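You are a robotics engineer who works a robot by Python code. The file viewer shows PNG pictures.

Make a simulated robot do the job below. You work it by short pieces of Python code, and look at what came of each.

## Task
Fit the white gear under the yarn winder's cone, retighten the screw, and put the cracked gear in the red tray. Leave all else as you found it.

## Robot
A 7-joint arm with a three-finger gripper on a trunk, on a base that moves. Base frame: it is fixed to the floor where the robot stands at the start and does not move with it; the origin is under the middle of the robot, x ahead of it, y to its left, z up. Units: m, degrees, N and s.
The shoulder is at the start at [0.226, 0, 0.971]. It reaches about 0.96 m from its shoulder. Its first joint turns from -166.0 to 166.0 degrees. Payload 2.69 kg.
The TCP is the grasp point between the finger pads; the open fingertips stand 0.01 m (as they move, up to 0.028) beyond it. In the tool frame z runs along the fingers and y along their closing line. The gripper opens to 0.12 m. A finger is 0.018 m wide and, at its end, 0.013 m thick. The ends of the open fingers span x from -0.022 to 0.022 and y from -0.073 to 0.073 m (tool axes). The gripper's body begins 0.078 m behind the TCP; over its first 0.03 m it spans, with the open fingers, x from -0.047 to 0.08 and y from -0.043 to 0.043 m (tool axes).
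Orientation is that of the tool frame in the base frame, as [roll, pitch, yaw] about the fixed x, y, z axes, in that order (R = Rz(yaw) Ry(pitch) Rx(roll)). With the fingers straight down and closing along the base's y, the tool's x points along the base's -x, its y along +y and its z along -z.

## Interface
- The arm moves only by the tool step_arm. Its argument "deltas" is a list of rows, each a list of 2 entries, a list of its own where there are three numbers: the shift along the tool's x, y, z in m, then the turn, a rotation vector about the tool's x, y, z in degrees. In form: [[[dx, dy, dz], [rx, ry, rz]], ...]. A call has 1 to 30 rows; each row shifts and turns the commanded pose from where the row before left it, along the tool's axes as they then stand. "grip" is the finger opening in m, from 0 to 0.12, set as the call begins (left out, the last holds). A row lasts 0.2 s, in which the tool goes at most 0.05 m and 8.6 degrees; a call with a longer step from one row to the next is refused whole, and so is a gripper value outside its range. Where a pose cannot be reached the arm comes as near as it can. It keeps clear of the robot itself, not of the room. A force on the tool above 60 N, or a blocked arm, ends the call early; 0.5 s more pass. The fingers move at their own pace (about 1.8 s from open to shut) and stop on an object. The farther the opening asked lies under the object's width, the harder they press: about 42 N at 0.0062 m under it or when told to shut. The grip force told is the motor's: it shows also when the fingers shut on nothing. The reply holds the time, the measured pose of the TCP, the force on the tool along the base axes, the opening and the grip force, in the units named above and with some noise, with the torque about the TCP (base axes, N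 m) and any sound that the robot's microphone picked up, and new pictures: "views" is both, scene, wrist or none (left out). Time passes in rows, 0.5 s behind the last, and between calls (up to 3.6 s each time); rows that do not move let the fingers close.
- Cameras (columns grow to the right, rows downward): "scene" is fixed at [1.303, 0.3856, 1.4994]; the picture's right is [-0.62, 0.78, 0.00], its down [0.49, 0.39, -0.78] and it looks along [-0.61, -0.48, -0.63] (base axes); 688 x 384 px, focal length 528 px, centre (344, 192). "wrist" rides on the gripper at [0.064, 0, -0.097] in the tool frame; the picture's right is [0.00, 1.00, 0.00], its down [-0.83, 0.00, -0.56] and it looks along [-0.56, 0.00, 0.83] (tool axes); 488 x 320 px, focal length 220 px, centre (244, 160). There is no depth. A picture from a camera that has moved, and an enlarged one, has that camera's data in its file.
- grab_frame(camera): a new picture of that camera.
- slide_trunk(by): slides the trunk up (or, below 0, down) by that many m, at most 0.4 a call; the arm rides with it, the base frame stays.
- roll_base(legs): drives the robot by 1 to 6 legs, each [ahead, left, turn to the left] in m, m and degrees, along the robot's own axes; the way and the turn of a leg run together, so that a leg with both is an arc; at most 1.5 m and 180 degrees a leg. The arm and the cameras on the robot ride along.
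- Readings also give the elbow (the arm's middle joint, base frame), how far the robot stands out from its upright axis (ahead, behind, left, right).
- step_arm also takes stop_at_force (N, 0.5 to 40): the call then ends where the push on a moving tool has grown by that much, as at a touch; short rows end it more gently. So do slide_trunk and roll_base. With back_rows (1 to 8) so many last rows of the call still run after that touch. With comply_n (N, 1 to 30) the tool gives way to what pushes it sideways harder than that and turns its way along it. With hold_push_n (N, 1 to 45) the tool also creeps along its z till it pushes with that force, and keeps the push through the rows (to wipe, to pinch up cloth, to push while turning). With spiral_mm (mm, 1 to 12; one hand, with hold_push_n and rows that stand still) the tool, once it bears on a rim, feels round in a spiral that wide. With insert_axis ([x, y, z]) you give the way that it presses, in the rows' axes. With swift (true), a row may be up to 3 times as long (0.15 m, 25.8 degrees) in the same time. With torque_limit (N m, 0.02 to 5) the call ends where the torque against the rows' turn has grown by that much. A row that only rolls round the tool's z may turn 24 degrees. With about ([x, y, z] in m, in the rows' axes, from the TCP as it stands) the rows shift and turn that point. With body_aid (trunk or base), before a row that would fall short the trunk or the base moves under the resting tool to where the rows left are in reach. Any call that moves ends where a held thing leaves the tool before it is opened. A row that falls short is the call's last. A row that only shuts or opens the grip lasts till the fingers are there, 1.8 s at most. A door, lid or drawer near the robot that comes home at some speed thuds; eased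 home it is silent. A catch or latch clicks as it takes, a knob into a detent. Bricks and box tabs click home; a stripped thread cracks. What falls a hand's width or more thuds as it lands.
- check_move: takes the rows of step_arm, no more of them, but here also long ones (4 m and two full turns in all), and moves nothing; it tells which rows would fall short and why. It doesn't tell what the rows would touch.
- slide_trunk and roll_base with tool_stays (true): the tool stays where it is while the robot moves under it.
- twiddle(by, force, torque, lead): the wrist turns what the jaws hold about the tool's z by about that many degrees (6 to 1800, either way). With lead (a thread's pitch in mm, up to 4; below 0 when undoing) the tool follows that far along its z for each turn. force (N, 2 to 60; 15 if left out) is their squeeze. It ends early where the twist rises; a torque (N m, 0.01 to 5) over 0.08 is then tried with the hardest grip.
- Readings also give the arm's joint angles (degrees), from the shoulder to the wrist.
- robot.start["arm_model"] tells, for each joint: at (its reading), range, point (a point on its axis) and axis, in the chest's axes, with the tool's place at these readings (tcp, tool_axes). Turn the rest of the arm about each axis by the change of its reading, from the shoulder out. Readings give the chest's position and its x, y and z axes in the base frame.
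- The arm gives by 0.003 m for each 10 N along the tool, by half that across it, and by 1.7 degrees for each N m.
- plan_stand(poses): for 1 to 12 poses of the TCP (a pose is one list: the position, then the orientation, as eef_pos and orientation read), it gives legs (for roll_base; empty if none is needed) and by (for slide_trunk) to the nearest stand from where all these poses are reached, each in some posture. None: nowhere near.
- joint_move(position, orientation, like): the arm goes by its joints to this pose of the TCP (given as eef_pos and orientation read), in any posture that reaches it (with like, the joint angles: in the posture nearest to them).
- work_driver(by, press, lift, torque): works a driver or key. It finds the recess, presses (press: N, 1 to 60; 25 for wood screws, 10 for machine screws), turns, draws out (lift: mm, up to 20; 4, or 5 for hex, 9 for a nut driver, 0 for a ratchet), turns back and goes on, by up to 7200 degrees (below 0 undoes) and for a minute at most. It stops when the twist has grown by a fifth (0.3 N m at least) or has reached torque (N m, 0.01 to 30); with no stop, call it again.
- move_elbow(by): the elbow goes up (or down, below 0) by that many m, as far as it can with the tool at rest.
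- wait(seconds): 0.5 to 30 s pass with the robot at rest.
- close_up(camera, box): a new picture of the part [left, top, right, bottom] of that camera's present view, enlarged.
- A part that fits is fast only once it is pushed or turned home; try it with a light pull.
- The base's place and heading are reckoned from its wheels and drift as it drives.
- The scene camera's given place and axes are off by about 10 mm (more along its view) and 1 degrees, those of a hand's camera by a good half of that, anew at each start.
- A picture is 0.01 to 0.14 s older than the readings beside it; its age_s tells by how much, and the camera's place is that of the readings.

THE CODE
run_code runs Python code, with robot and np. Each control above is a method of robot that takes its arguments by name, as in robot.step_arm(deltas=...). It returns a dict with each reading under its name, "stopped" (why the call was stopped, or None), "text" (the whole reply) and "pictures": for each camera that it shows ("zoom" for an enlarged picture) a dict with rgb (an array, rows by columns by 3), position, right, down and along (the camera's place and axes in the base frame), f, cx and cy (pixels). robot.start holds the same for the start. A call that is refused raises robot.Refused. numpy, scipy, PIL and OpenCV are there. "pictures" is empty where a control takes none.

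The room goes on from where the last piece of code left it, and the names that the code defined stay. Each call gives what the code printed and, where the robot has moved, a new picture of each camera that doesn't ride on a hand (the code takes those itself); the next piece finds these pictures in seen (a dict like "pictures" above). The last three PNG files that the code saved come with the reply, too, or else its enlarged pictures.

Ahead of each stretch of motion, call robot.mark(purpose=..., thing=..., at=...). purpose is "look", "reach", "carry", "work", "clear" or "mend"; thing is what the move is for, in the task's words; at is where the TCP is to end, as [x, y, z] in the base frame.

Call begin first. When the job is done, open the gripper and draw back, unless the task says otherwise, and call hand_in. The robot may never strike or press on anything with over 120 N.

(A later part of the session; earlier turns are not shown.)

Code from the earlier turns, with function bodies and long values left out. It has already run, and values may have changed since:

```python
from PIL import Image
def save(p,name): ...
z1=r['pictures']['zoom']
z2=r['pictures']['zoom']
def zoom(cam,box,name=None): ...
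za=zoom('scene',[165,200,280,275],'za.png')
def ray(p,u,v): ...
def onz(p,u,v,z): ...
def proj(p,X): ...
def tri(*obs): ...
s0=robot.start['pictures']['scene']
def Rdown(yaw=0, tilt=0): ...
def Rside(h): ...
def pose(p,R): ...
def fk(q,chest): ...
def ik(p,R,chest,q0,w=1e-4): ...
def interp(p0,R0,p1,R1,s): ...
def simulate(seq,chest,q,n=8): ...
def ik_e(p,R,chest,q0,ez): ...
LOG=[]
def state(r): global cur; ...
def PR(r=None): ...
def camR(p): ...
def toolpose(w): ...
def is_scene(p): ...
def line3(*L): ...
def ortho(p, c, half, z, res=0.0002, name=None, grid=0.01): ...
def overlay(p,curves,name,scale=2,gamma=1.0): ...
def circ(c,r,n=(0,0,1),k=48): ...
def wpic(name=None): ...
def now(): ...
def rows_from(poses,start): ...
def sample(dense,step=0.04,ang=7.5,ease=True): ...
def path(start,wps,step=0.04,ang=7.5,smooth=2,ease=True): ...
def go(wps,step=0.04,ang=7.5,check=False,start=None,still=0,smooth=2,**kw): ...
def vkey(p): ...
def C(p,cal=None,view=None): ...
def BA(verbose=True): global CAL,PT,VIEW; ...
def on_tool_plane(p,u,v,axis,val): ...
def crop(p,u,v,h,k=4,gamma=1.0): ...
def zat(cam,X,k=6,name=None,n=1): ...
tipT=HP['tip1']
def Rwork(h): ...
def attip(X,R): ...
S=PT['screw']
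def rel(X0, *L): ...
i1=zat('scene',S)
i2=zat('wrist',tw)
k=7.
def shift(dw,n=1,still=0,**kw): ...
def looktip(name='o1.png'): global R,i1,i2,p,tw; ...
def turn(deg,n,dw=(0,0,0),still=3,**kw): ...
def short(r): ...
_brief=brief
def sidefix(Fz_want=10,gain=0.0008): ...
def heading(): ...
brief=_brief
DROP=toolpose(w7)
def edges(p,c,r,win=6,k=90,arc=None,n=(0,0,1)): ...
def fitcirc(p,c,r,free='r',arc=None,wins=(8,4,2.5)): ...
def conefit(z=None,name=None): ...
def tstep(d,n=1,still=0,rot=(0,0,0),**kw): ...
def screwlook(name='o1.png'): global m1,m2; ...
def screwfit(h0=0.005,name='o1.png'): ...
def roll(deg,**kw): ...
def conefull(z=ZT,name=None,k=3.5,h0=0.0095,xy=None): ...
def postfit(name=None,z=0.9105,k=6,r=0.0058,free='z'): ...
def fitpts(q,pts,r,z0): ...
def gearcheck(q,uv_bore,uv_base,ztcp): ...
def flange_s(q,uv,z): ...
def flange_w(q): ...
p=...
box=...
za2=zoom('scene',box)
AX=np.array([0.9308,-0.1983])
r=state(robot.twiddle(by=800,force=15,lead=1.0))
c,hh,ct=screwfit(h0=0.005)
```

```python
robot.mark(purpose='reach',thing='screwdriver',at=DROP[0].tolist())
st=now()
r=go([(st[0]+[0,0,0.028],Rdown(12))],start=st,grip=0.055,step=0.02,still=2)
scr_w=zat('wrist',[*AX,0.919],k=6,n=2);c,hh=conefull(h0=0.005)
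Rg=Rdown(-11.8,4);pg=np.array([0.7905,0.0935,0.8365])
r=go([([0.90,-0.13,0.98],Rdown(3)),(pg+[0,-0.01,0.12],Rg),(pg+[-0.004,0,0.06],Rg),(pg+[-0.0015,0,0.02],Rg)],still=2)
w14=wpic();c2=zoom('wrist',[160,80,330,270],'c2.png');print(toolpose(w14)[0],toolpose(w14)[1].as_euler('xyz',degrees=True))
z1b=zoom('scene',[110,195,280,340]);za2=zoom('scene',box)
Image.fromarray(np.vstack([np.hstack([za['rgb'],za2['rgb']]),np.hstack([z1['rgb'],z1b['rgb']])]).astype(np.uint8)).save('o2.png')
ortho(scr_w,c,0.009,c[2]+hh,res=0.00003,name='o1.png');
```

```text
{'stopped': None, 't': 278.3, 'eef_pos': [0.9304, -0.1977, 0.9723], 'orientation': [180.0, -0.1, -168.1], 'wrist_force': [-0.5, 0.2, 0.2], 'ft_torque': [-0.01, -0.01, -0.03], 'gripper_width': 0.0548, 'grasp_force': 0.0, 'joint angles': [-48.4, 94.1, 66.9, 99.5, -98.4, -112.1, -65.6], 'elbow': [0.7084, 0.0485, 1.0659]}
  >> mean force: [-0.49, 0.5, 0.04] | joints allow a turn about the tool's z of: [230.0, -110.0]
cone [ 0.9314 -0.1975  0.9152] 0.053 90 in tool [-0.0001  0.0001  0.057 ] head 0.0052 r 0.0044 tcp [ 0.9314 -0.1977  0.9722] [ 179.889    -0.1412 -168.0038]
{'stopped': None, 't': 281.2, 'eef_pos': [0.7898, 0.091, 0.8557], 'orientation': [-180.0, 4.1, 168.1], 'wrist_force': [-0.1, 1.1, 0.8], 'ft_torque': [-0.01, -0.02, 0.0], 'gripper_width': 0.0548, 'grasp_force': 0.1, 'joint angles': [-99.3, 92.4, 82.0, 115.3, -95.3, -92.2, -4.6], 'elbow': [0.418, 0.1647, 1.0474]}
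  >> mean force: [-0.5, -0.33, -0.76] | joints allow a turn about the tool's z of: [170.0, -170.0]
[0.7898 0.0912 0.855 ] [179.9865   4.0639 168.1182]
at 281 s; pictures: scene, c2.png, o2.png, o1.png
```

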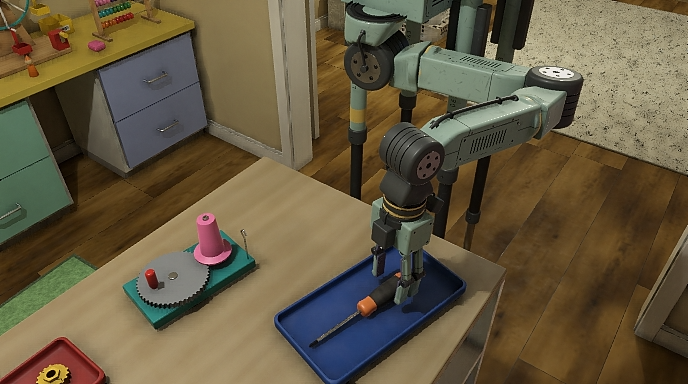

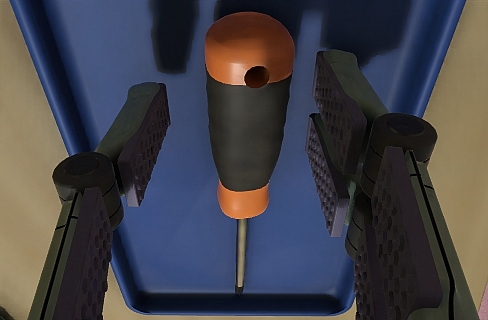

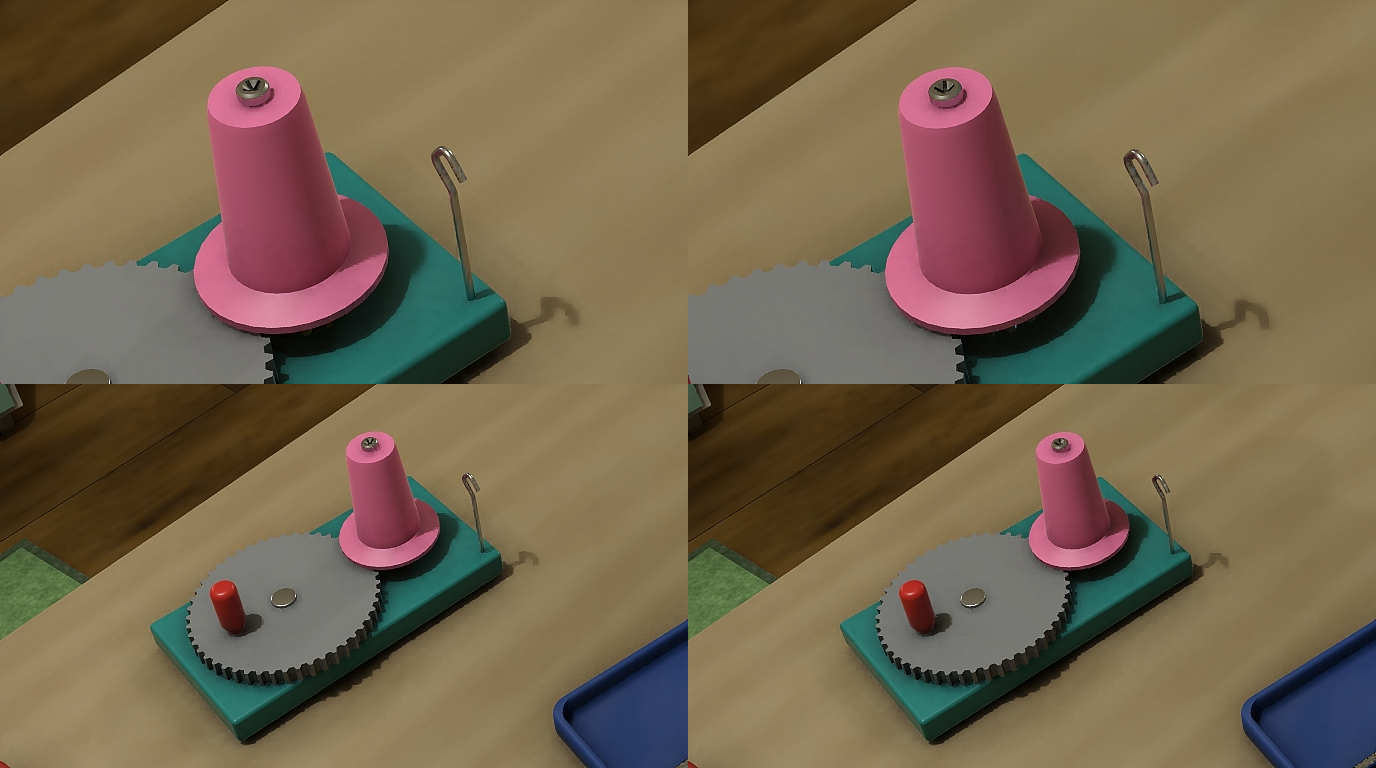

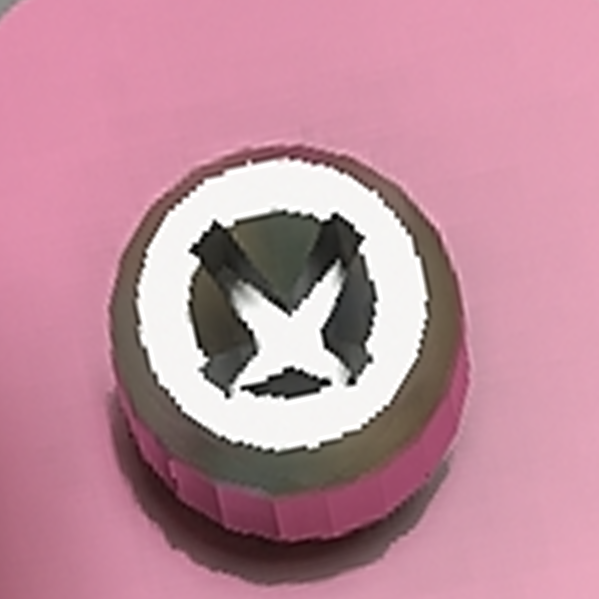

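```python
r=tstep([0,0.0021,0.0188],n=4,stop_at_force=6)
r=state(robot.step_arm(deltas=[[[0,0,0],[0,0,0]]]*3,grip=0.0));brief(r)
w15=wpic('w15.png');PICK2=toolpose(w15);print(PICK2[0],PICK2[1].as_euler('xyz',degrees=True))
tw=PICK2[0]+PICK2[1].apply(tipT)
g1=zat('scene',tw,n=2);g2=zat('wrist',tw,n=2);print(proj(C(g1),tw),proj(C(g2),tw))
Image.fromarray(np.hstack([crop(g1,344,192,50,7,0.6),crop(g2,244,160,50,7,0.6)])).save('o1.png')
```

```text
{'stopped': None, 't': 282.4, 'eef_pos': [0.7911, 0.0946, 0.8357], 'orientation': [-180.0, 4.1, 168.1], 'wrist_force': [-0.2, 0.4, -0.6], 'ft_torque': [-0.01, 0.01, -0.03], 'gripper_width': 0.0548, 'grasp_force': 0.1, 'joint angles': [-99.3, 90.8, 83.9, 115.1, -93.1, -91.1, -4.2], 'elbow': [0.4189, 0.1623, 1.0359]}
  >> joints allow a turn about the tool's z of: [170.0, -170.0]
{'stopped': None, 't': 284.0, 'eef_pos': [0.7909, 0.0948, 0.8362], 'orientation': [-180.0, 4.1, 168.1], 'wrist_force': [0.0, 0.1, 0.7], 'ft_torque': [-0.02, 0.03, 0.03], 'gripper_width': 0.0339, 'grasp_force': 41.5, 'joint angles': [-99.3, 90.8, 83.9, 115.1, -93.1, -91.1, -4.2], 'elbow': [0.4189, 0.1623, 1.0359]}
  >> mean force: [-0.01, 0.36, 0.58] | joints allow a turn about the tool's z of: [170.0, -170.0]
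[0.791  0.0926 0.8361] [179.9897   3.944  168.1525]
[344.0581 192.1933] [243.9108 160.0762]
at 284 s; pictures: scene, w15.png, o1.png
```

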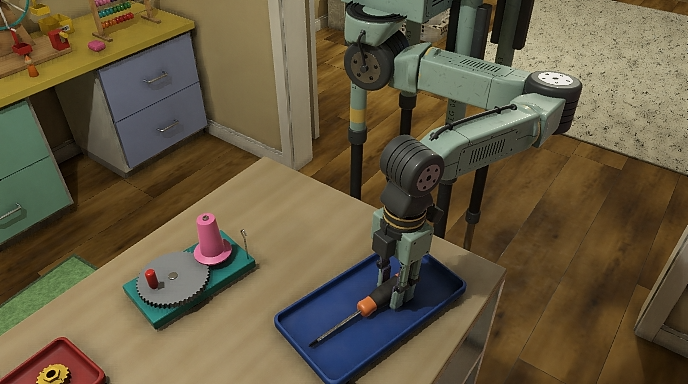

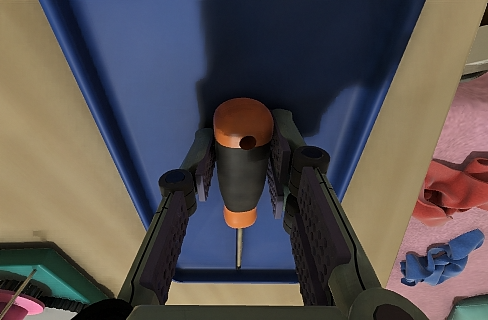

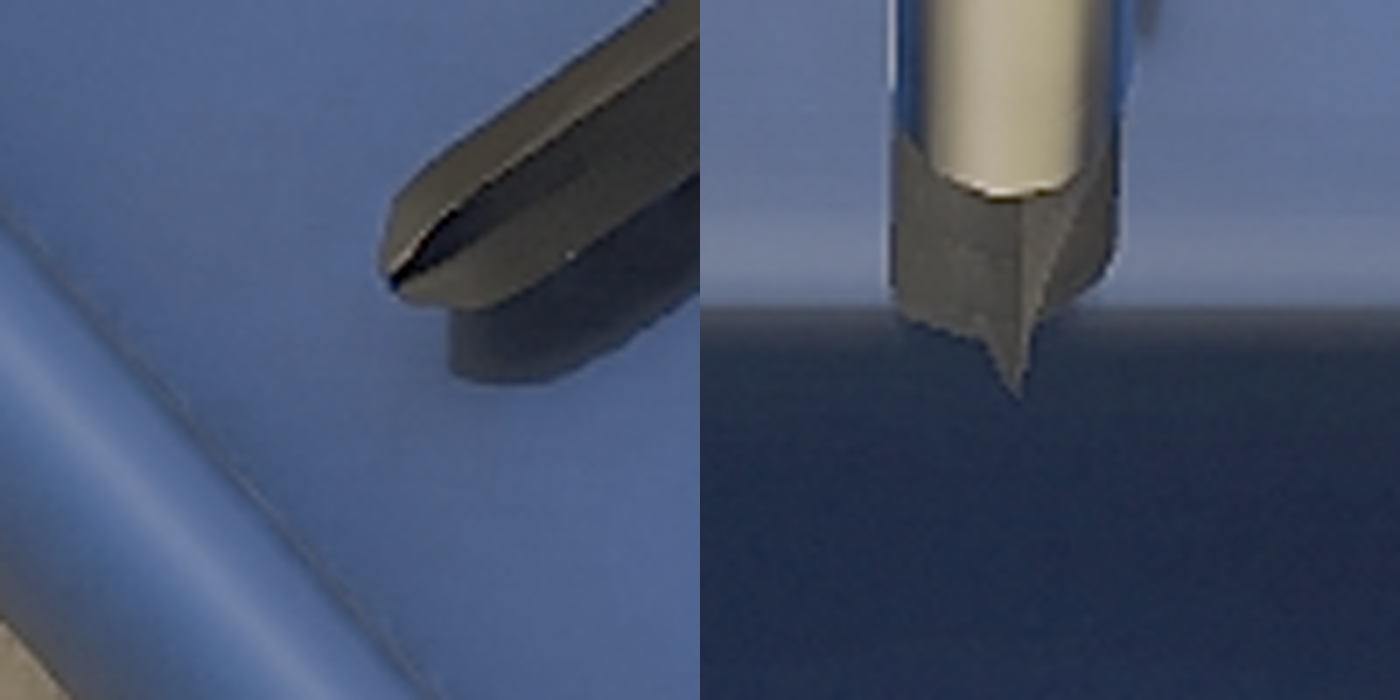

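```python
tipT=np.array([-0.1703,-0.0051,0.0363]);axT=tipT-[0,0.0008,0.0167];axT/=np.linalg.norm(axT)
Sh=np.array([0.9312,-0.199,0.923]);R1=Rwork(-50)
st=now();Rm=interp(*st,st[0],Rwork(-75),0.5)[1]
wp=[(st[0]+[0,0,0.07],st[1]),attip([0.96,-0.06,0.945],Rm),attip(Sh+[0,0.015,0.025],Rwork(-62)),attip(Sh+[0,0,0.012],R1)]
ps=path(st,wp,ang=8.2);rows=rows_from(ps,st)
print(np.array([a+b.apply(tipT) for a,b in ps]));chk=robot.check_move(deltas=rows)['text'];print(len(rows),chk)
q=np.array(cur['joint angles']);ch=np.array(cur['chest position']);el=[]
for a,b in ps:
    q,e=ik(a,b,ch,q);el.append(fk(q,ch)[2][3])
print(np.array(el)[::3].round(2),q.round())
if 'every row' in chk and min(e[2] for e in el)>0.89:
    robot.mark(purpose='carry',thing='screwdriver',at=wp[-1][0].tolist())
    r=state(robot.step_arm(deltas=rows+[[[0,0,0],[0,0,0]]]*min(4,30-len(rows))));brief(r)
    looktip()
```

```text
[[ 0.9587  0.0523  0.831 ]
 [ 0.9613  0.0495  0.8651]
 [ 0.9671  0.0417  0.8855]
 [ 0.9717  0.0323  0.8983]
 [ 0.9744  0.0219  0.9083]
 [ 0.9752  0.0101  0.9151]
 [ 0.9742 -0.003   0.9217]
 [ 0.9725 -0.0141  0.9256]
 [ 0.9694 -0.0264  0.9292]
 [ 0.9658 -0.0379  0.9313]
 [ 0.9616 -0.0498  0.9327]
 [ 0.9569 -0.0623  0.9338]
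 [ 0.9523 -0.0742  0.9338]
 [ 0.9474 -0.088   0.9347]
 [ 0.9434 -0.0999  0.9339]
 [ 0.9396 -0.1134  0.9341]
 [ 0.9363 -0.1284  0.9352]
 [ 0.9337 -0.1448  0.9373]
 [ 0.9319 -0.162   0.9398]
 [ 0.9312 -0.1797  0.9421]
 [ 0.9312 -0.1941  0.9393]
 [ 0.9312 -0.199   0.935 ]]
22 every row is in reach
[[0.42 0.16 1.05]
 [0.47 0.15 1.13]
 [0.52 0.14 1.15]
 [0.55 0.14 1.12]
 [0.56 0.14 1.05]
 [0.56 0.14 0.98]
 [0.54 0.14 0.95]
 [0.48 0.16 1.01]] [ -90.   86.   69.  125. -129.  -29. -153.]
{'stopped': None, 't': 289.3, 'eef_pos': [0.9195, -0.1833, 1.1097], 'orientation': [162.0, -83.5, -32.1], 'wrist_force': [0.4, 0.3, -0.4], 'ft_torque': [-0.03, 0.0, 0.01], 'gripper_width': 0.0339, 'grasp_force': 41.9, 'joint angles': [-91.8, 88.9, 71.5, 125.1, -136.3, -26.8, -147.0], 'elbow': [0.4674, 0.1639, 1.0331]}
  >> mean force: [-0.15, -0.35, -0.86] | joints allow a turn about the tool's z of: [340.0, -50.0]
tip [ 0.9317 -0.1982  0.9366] axis [ 0.0035 -0.0056 -1.    ] heading -50.1
at 289 s; pictures: scene, o1.png
```

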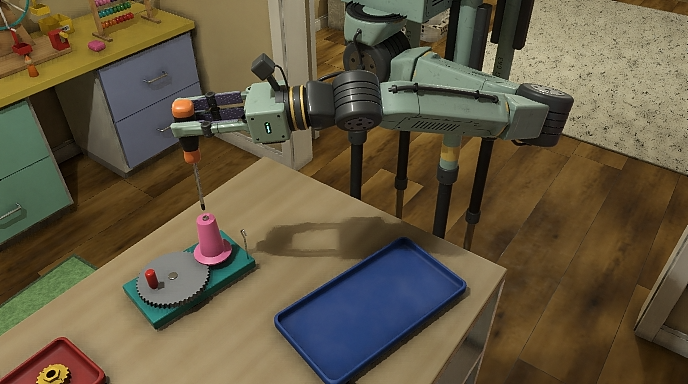

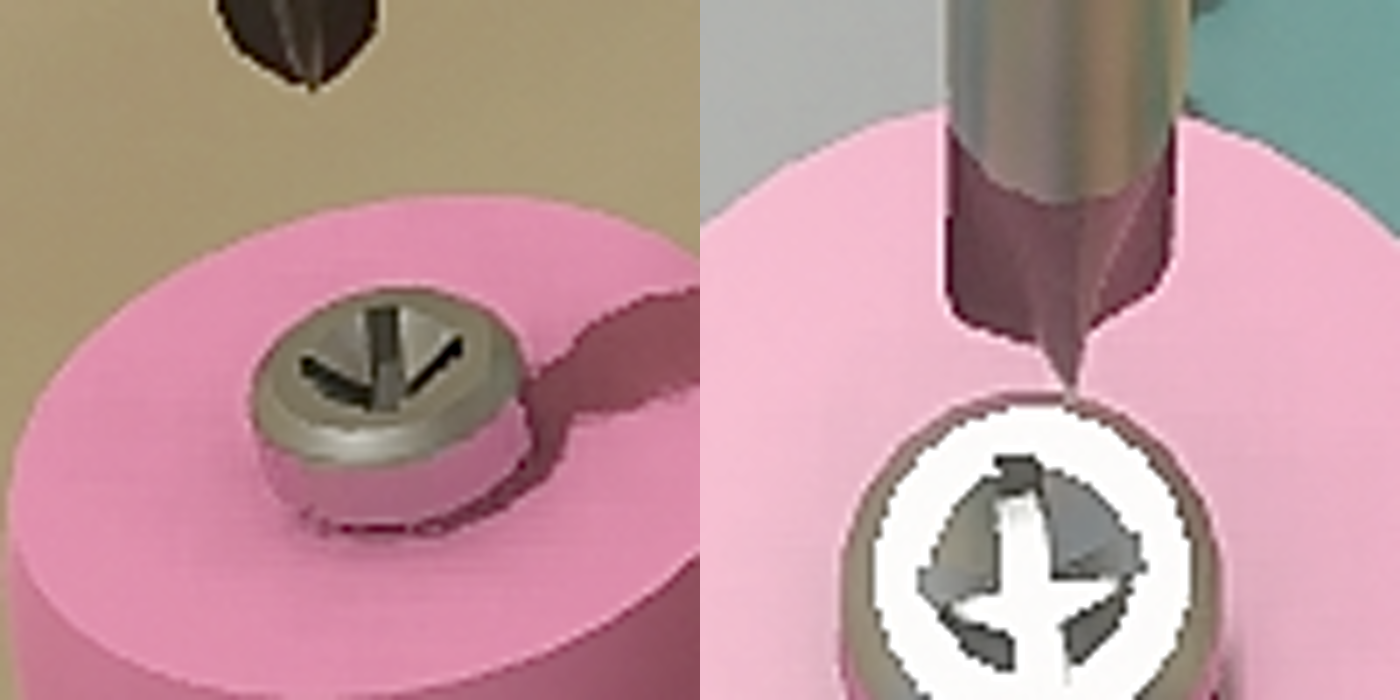

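```python
D,e=rel(tw,(i1,(310/k,88/k),(385/k,357/k)),(i2,(360/k,350/k),(331/k,569/k)));print(D,e,tw+D)
shift(D+[0,0,0.0015],n=3,still=4);looktip()
```

```text
[ 0.0002  0.0007 -0.0134] [-1.2 -0.4 -0.   0.8] [ 0.9319 -0.1975  0.9232]
{'stopped': None, 't': 290.8, 'eef_pos': [0.9193, -0.1837, 1.0965], 'orientation': [162.3, -83.3, -32.3], 'wrist_force': [1.2, 0.1, -0.4], 'ft_torque': [0.02, 0.01, 0.01], 'gripper_width': 0.0339, 'grasp_force': 41.7, 'joint angles': [-92.1, 87.8, 73.0, 125.8, -135.4, -26.3, -146.2], 'elbow': [0.4674, 0.164, 1.0221]}
  >> mean force: [0.4, -0.14, -0.77] | joints allow a turn about the tool's z of: [340.0, -50.0]
tip [ 0.9321 -0.1984  0.9246] axis [ 0.0024 -0.0046 -1.    ] heading -50.1
at 291 s; pictures: scene, o1.png
```

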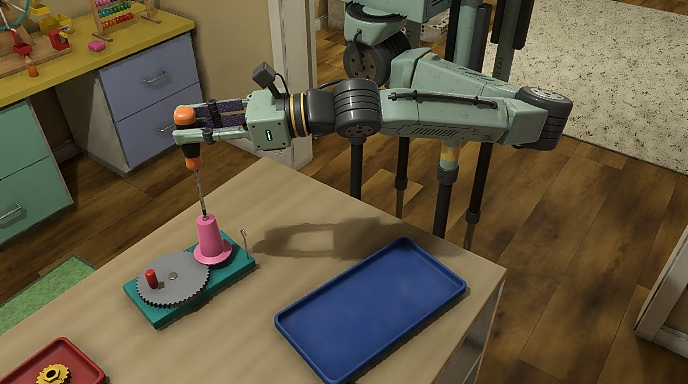

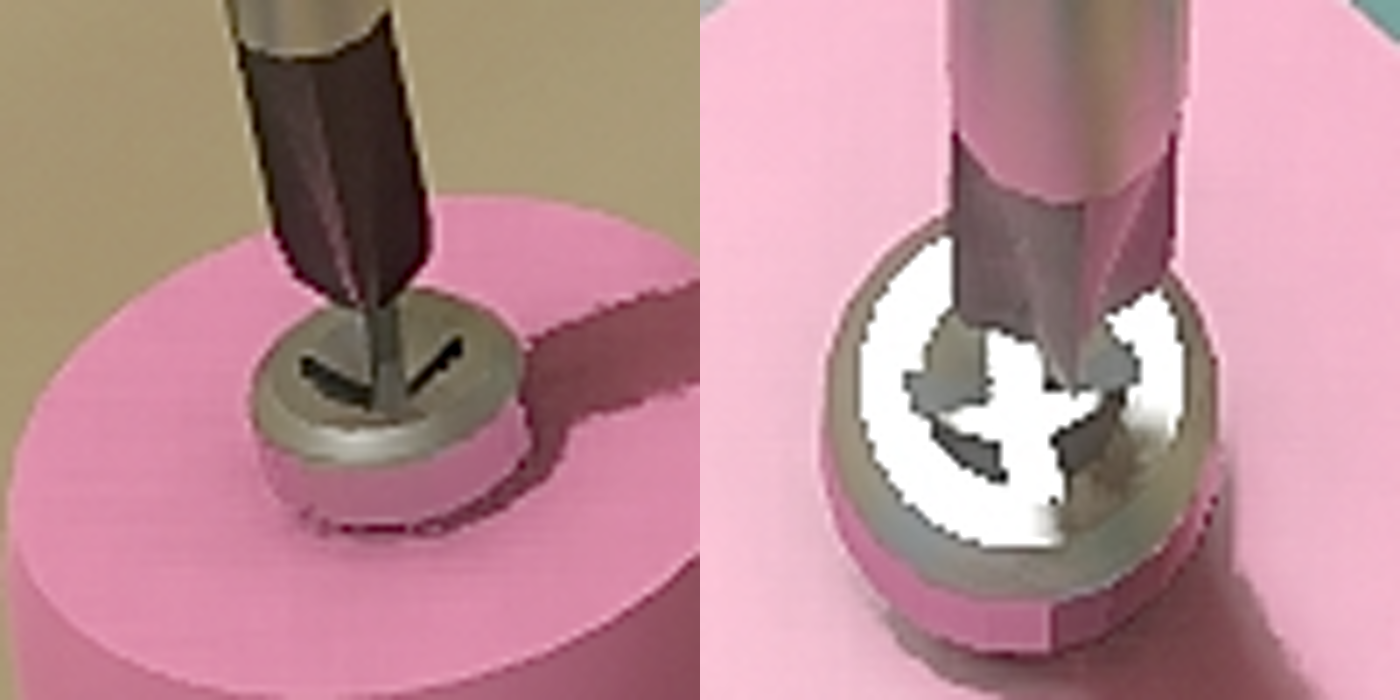

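```python
D,e=rel(tw,(i1,(367/k,308/k),(385/k,357/k)),(i2,(362/k,350/k),(322/k,379/k)));print(D,e,tw+D)
robot.mark(purpose='work',thing='screw',at=(p+[0,0,-0.006]).tolist())
shift(np.array([D[0]*1.1,D[1]*1.1,-0.0015]),n=1,still=2)
shift(np.array([0,0,-0.008]),n=8,stop_at_force=6);looktip()
```

```text
[ 0.0006  0.0009 -0.0015] [-1.2 -0.4 -0.1  0.8] [ 0.9327 -0.1975  0.9231]
{'stopped': None, 't': 291.5, 'eef_pos': [0.9202, -0.182, 1.0957], 'orientation': [162.3, -83.3, -32.3], 'wrist_force': [0.3, 0.4, -0.8], 'ft_torque': [0.0, 0.01, -0.02], 'gripper_width': 0.0339, 'grasp_force': 42.1, 'joint angles': [-92.2, 87.4, 73.1, 125.7, -135.3, -26.6, -145.9], 'elbow': [0.4667, 0.1622, 1.0218]}
  >> mean force: [-0.14, 0.08, -0.98] | joints allow a turn about the tool's z of: [340.0, -50.0]
{'stopped': "stopped in row 8: the force on the tool changed by as much as was asked; the commanded pose now lies on the row's line, as far along as the tool got", 't': 293.7, 'eef_pos': [0.9201, -0.1822, 1.0907], 'orientation': [162.6, -83.6, -32.6], 'wrist_force': [0.6, 0.4, 0.3], 'ft_torque': [-0.04, -0.06, 0.03], 'gripper_width': 0.0339, 'grasp_force': 41.8, 'joint angles': [-92.3, 87.0, 73.5, 125.9, -134.9, -26.4, -145.7], 'elbow': [0.4646, 0.1655, 1.0194]}
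  >> joints allow a turn about the tool's z of: [340.0, -50.0] | stopped in row 8: the force on the tool changed by as much as was asked; the commanded pose now lies on the row's line, as far along as the tool got
tip [ 0.9319 -0.198   0.9184] axis [ 0.0055 -0.0075 -1.    ] heading -50.1
at 294 s; pictures: scene, o1.png
```

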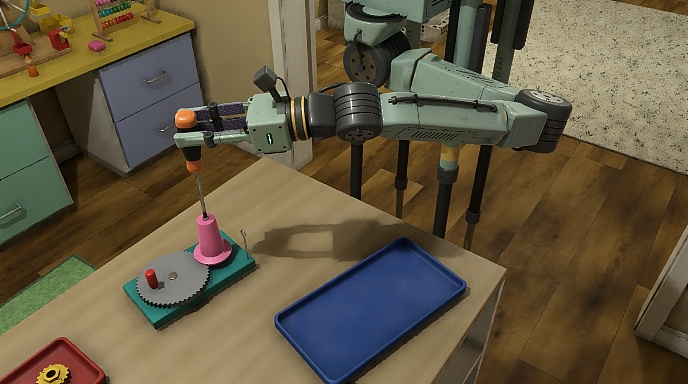

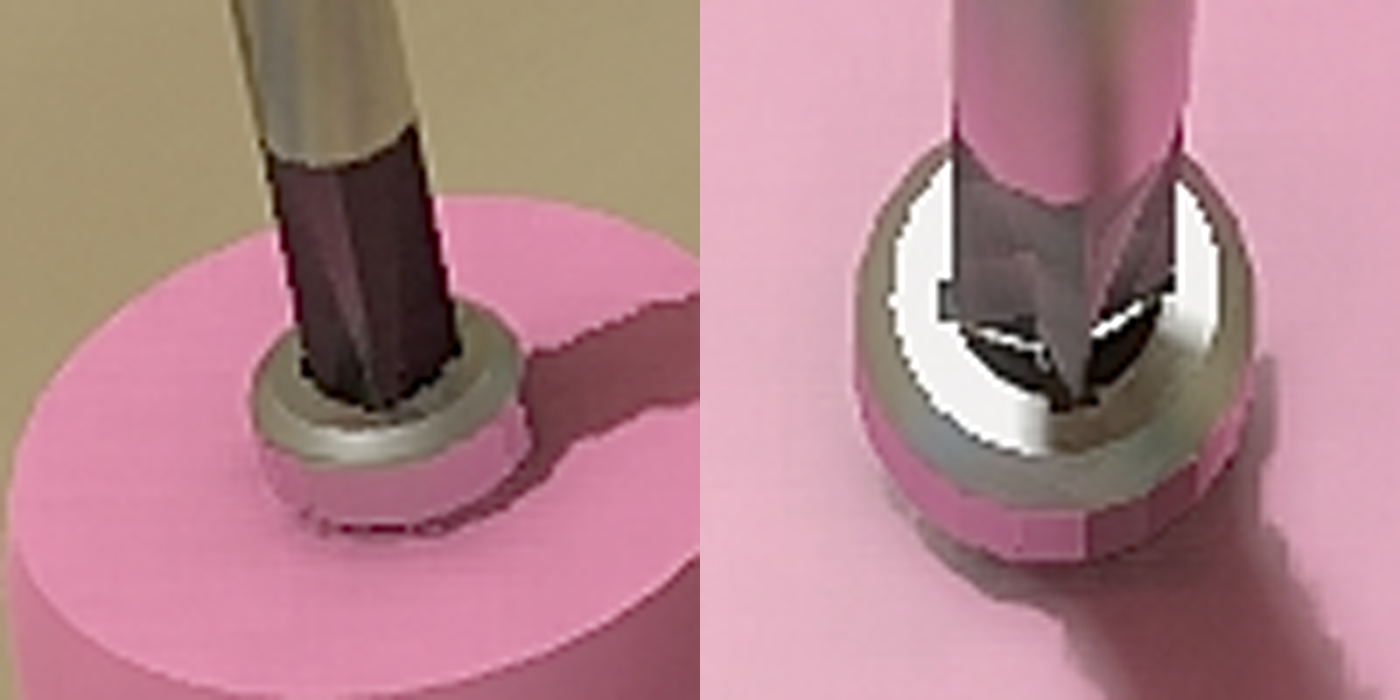

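```python
brief=short
shift(np.array([0,0,-0.005]),n=3,still=2)
for i in range(14):
    dw=sidefix(12) if i%2==0 else np.zeros(3)
    r=turn(-3,1,dw=dw,still=0);print('   heading',round(heading(),1))
    if r['stopped'] or r['ft_torque'][2]>0.36 or 'crack' in r['text']: break
brief=_brief;brief(r)
looktip();j1=zoom('scene',[110,195,280,340],'j1.png')
```

```text
F [-0.69, 0.48, 14.37] T [-0.13, -0.03, -0.03] w 0.0339 
F [-0.6, 0.2, 11.8] T [-0.12, -0.19, 0.07] w 0.0339 
   heading -52.8
F [-0.4, 1.4, 12.3] T [-0.06, -0.05, 0.04] w 0.0339 
   heading -55.9
F [-0.6, 0.4, 11.6] T [-0.17, -0.08, 0.3] w 0.0339 
   heading -58.4
F [-0.2, 0.8, 13.1] T [-0.09, -0.17, 0.3] w 0.0339 
   heading -61.6
F [0.6, 0.9, 11.9] T [-0.19, -0.17, 0.62] w 0.0339 
   heading -64.0
{'stopped': None, 't': 297.6, 'eef_pos': [0.9229, -0.1769, 1.0917], 'orientation': [160.3, -84.3, -44.2], 'wrist_force': [0.6, 0.9, 11.9], 'ft_torque': [-0.19, -0.17, 0.62], 'gripper_width': 0.0339, 'grasp_force': 41.8, 'joint angles': [-84.2, 77.6, 68.0, 114.2, -142.0, -47.0, -133.8], 'elbow': [0.5123, 0.1487, 0.9631]}
  >> joints allow a turn about the tool's z of: [330.0, -50.0]
tip [ 0.9322 -0.1964  0.9185] axis [ 0.0114 -0.0189 -0.9998] heading -64.0
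at 298 s; pictures: scene, o1.png, j1.png
```

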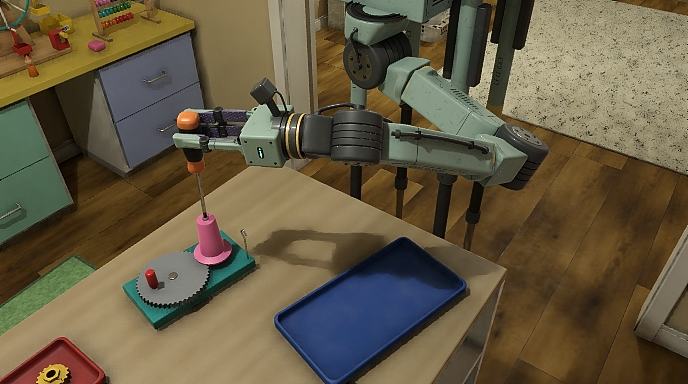

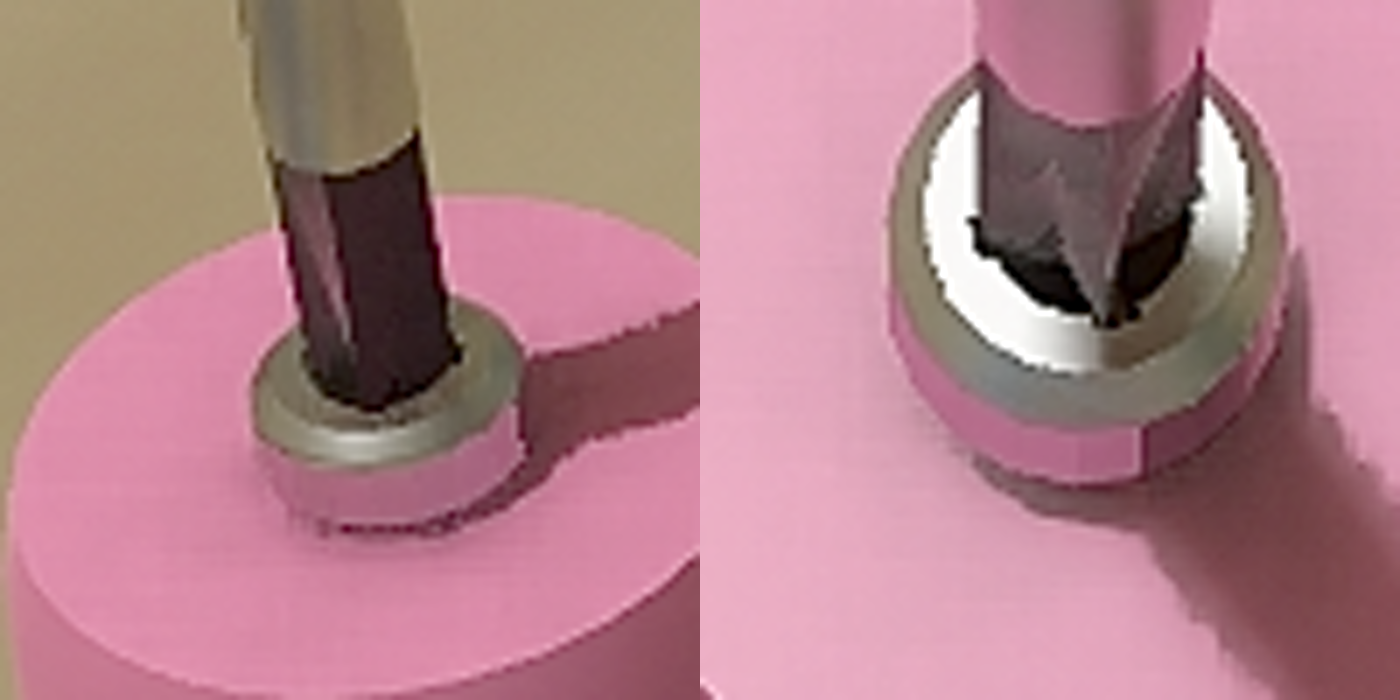

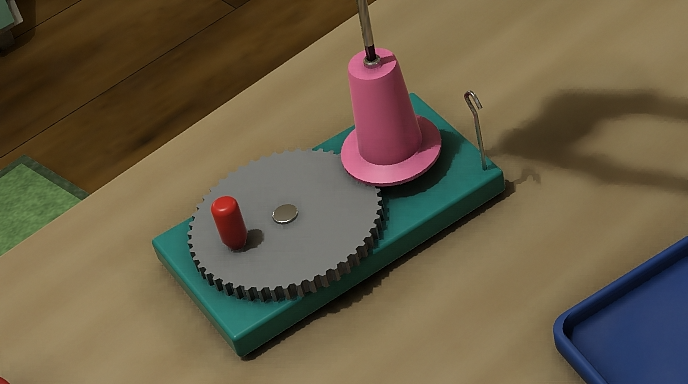

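```python
robot.mark(purpose='carry',thing='screwdriver',at=PICK2[0].tolist())
r=turn(3,1,dw=np.array([0,0,0.003]),still=0)
r=shift(np.array([0,0,0.022]),n=3)
st=now();Rp=Rdown(-11.7,4.5)
Rm=interp(*PICK2,*attip(S,Rwork(-75)),0.5)[1]
ps=path(st,[attip([0.96,-0.06,0.945],Rm),(PICK2[0]+[0,0.001,0.08],Rp),(PICK2[0]+[0,0.001,0.012],Rp)],ang=8.2)
rows=rows_from(ps,st);chk=robot.check_move(deltas=rows)['text'];print(len(rows),chk,np.array([a+b.apply(tipT) for a,b in ps])[:5])
if 'every row' in chk and (st[0]+st[1].apply(tipT))[2]>0.932:
    r=state(robot.step_arm(deltas=rows));brief(r)
print(now()[0]);w16=wpic('w16.png');k2=zat('scene',S,name='k2.png')
```

```text
{'stopped': None, 't': 298.4, 'eef_pos': [0.9222, -0.1778, 1.0914], 'orientation': [162.7, -84.0, -44.5], 'wrist_force': [1.2, -0.3, 4.1], 'ft_torque': [-0.08, -0.22, 0.12], 'gripper_width': 0.0339, 'grasp_force': 41.7, 'joint angles': [-85.4, 78.5, 68.5, 116.1, -140.6, -44.3, -135.6], 'elbow': [0.509, 0.1542, 0.9677]}
  >> joints allow a turn about the tool's z of: [330.0, -50.0]
{'stopped': None, 't': 299.5, 'eef_pos': [0.9228, -0.1784, 1.1122], 'orientation': [161.5, -83.7, -43.6], 'wrist_force': [0.5, 1.3, -0.4], 'ft_torque': [0.01, -0.01, 0.0], 'gripper_width': 0.0339, 'grasp_force': 42.2, 'joint angles': [-84.4, 80.5, 66.5, 114.8, -141.5, -45.1, -137.5], 'elbow': [0.5137, 0.1568, 0.9809]}
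  >> joints allow a turn about the tool's z of: [330.0, -50.0]
20 every row is in reach [[ 0.9318 -0.1849  0.9364]
 [ 0.9329 -0.1648  0.9324]
 [ 0.9351 -0.1458  0.9299]
 [ 0.9381 -0.1283  0.9287]
 [ 0.9417 -0.1123  0.9288]]
{'stopped': None, 't': 303.9, 'eef_pos': [0.789, 0.0943, 0.8489], 'orientation': [179.7, 4.2, 168.3], 'wrist_force': [-0.2, 0.5, -1.4], 'ft_torque': [0.01, 0.06, 0.02], 'gripper_width': 0.0339, 'grasp_force': 42.3, 'joint angles': [-100.1, 94.4, 84.0, 115.6, -95.9, -89.3, -4.4], 'elbow': [0.4171, 0.1629, 1.0586]}
  >> joints allow a turn about the tool's z of: [170.0, -170.0]
[0.789  0.0933 0.849 ]
at 304 s; pictures: scene, w16.png, k2.png
```

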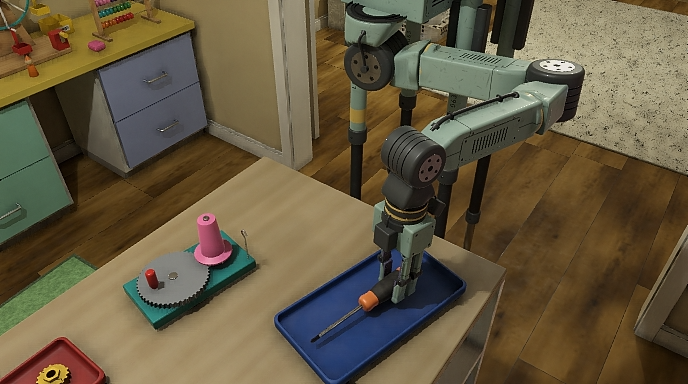

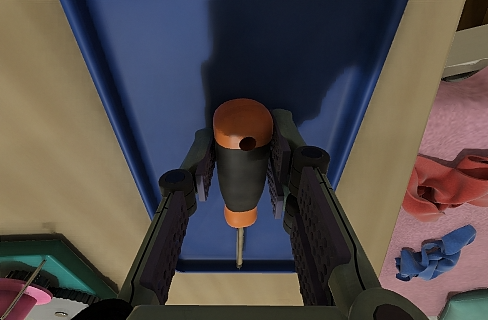

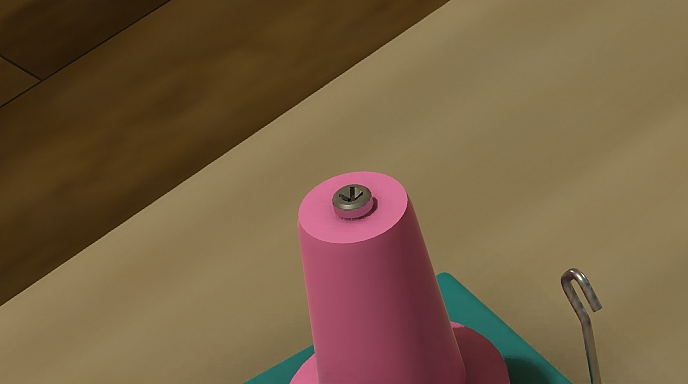

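```python
r=shift(np.array([0.002,0.0005,-0.015]),n=5,stop_at_force=3);print(now()[0])
robot.mark(purpose='clear',thing='screwdriver',at=[0.76,0.095,0.99])
r=tstep([0,0,0],grip=0.055)
st=now()
r=go([(st[0]+[-0.003,0,0.07],st[1]),([0.76,0.095,0.99],Rdown(-11))],start=st,step=0.03,grip=0.10,still=2)
wf=wpic('wf.png')
f_1=zoom('scene',[110,195,280,340]);f_2=zoom('scene',[270,225,480,384])
Image.fromarray(np.vstack([np.hstack([z1['rgb'],f_1['rgb']]),np.hstack([z2['rgb'],f_2['rgb']])]).astype(np.uint8)).save('o1.png')
f_3=zoom('scene',box);f_4=zoom('scene',[0,290,170,384])
Image.fromarray(np.hstack([f_3['rgb'],f_4['rgb']]).astype(np.uint8)).save('o2.png')
print([ (x['t'],l) for x in LOG for l in x['text'].split('\n') if any(w_ in l.lower() for w_ in ('sound','thud','crack','click','heard'))])
```

```text
{'stopped': "stopped in row 5: the force on the tool changed by as much as was asked; the commanded pose now lies on the row's line, as far along as the tool got", 't': 305.6, 'eef_pos': [0.7914, 0.0941, 0.837], 'orientation': [179.7, 4.3, 168.4], 'wrist_force': [0.1, 0.1, -0.7], 'ft_torque': [0.0, 0.0, 0.02], 'gripper_width': 0.033, 'grasp_force': 42.0, 'joint angles': [-99.7, 93.3, 85.3, 115.4, -94.3, -88.6, -4.5], 'elbow': [0.4175, 0.1602, 1.0495]}
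  >> joints allow a turn about the tool's z of: [170.0, -170.0] | stopped in row 5: the force on the tool changed by as much as was asked; the commanded pose now lies on the row's line, as far along as the tool got
[0.7922 0.093  0.8369]
{'stopped': None, 't': 306.3, 'eef_pos': [0.7913, 0.0941, 0.8371], 'orientation': [179.7, 4.3, 168.4], 'wrist_force': [-0.1, 0.6, -0.1], 'ft_torque': [0.0, 0.03, -0.01], 'gripper_width': 0.0555, 'grasp_force': 0.0, 'joint angles': [-99.7, 93.3, 85.3, 115.4, -94.3, -88.6, -4.5], 'elbow': [0.4175, 0.1602, 1.0495]}
  >> mean force: [0.28, -0.04, -0.28] | joints allow a turn about the tool's z of: [170.0, -170.0]
{'stopped': None, 't': 308.3, 'eef_pos': [0.759, 0.0974, 0.9897], 'orientation': [-179.8, 0.1, 168.9], 'wrist_force': [-0.3, -0.4, 0.2], 'ft_torque': [-0.04, 0.01, -0.01], 'gripper_width': 0.0999, 'grasp_force': 0.0, 'joint angles': [-100.8, 104.9, 70.1, 109.1, -111.3, -102.9, -2.4], 'elbow': [0.4135, 0.1464, 1.1294]}
  >> mean force: [-0.26, 0.24, 0.56] | joints allow a turn about the tool's z of: [170.0, -50.0]
[]
at 308 s; pictures: scene, wf.png, o1.png, o2.png
```

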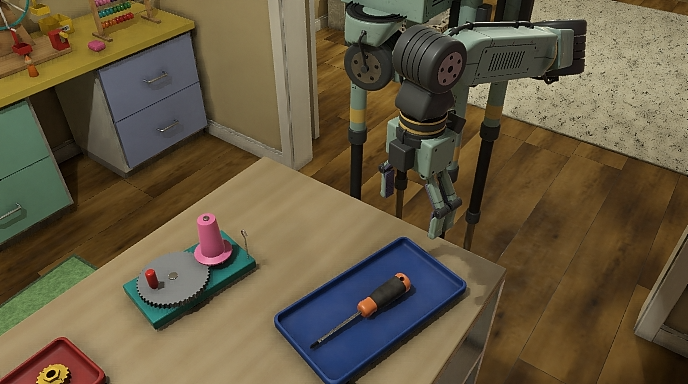

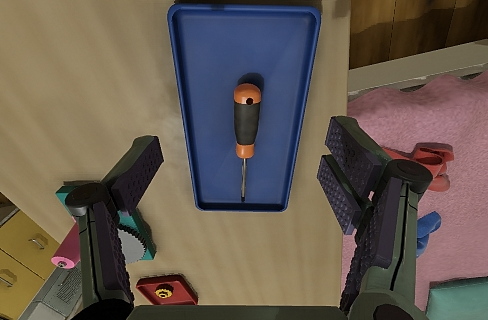

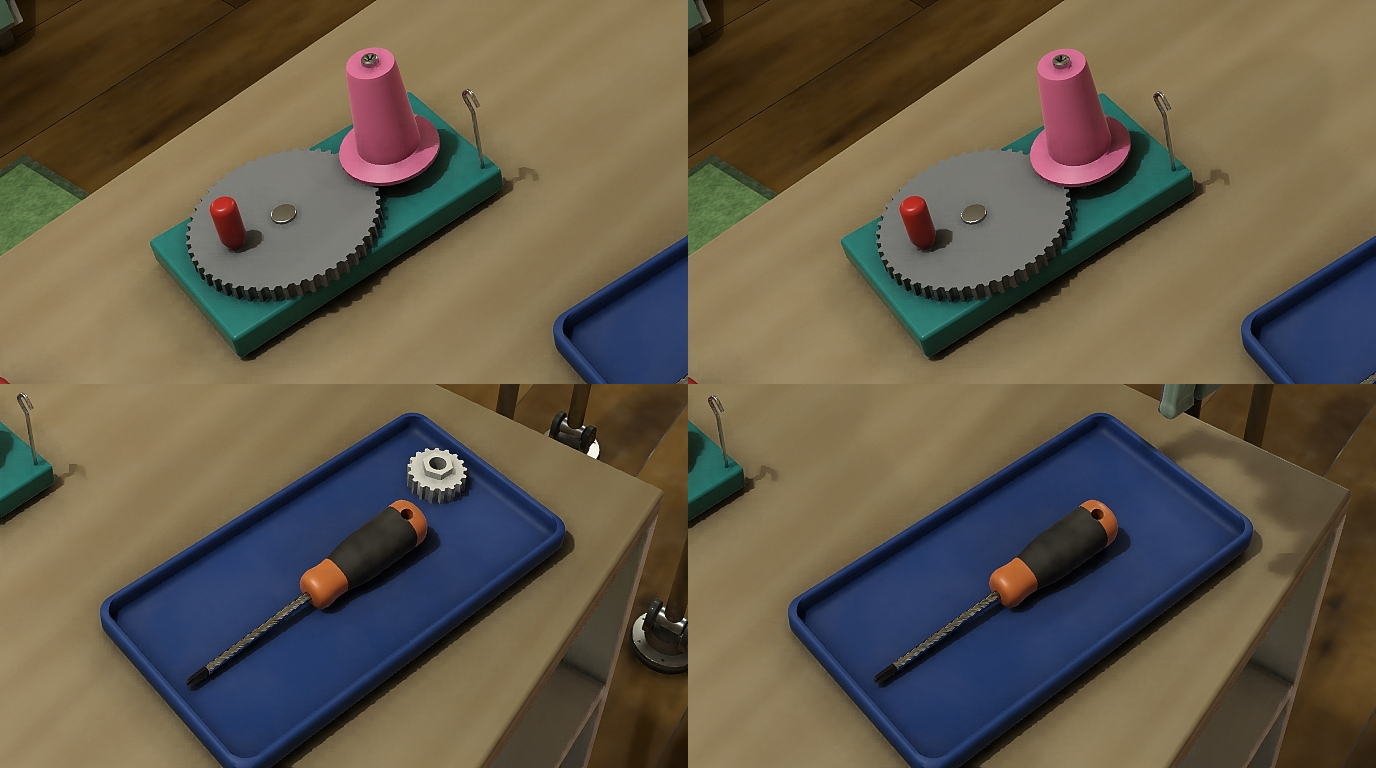

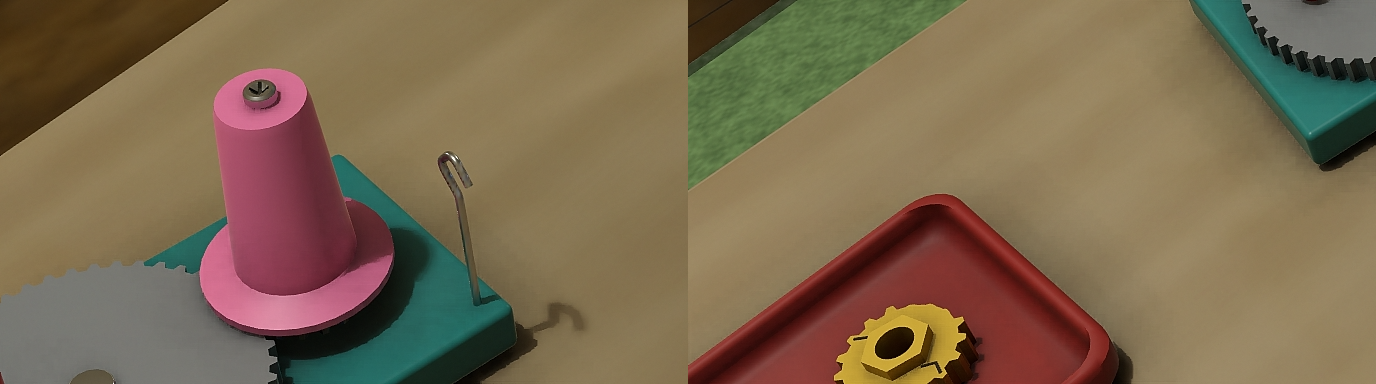

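Request:
hand_in()

```text
Handed in.
```

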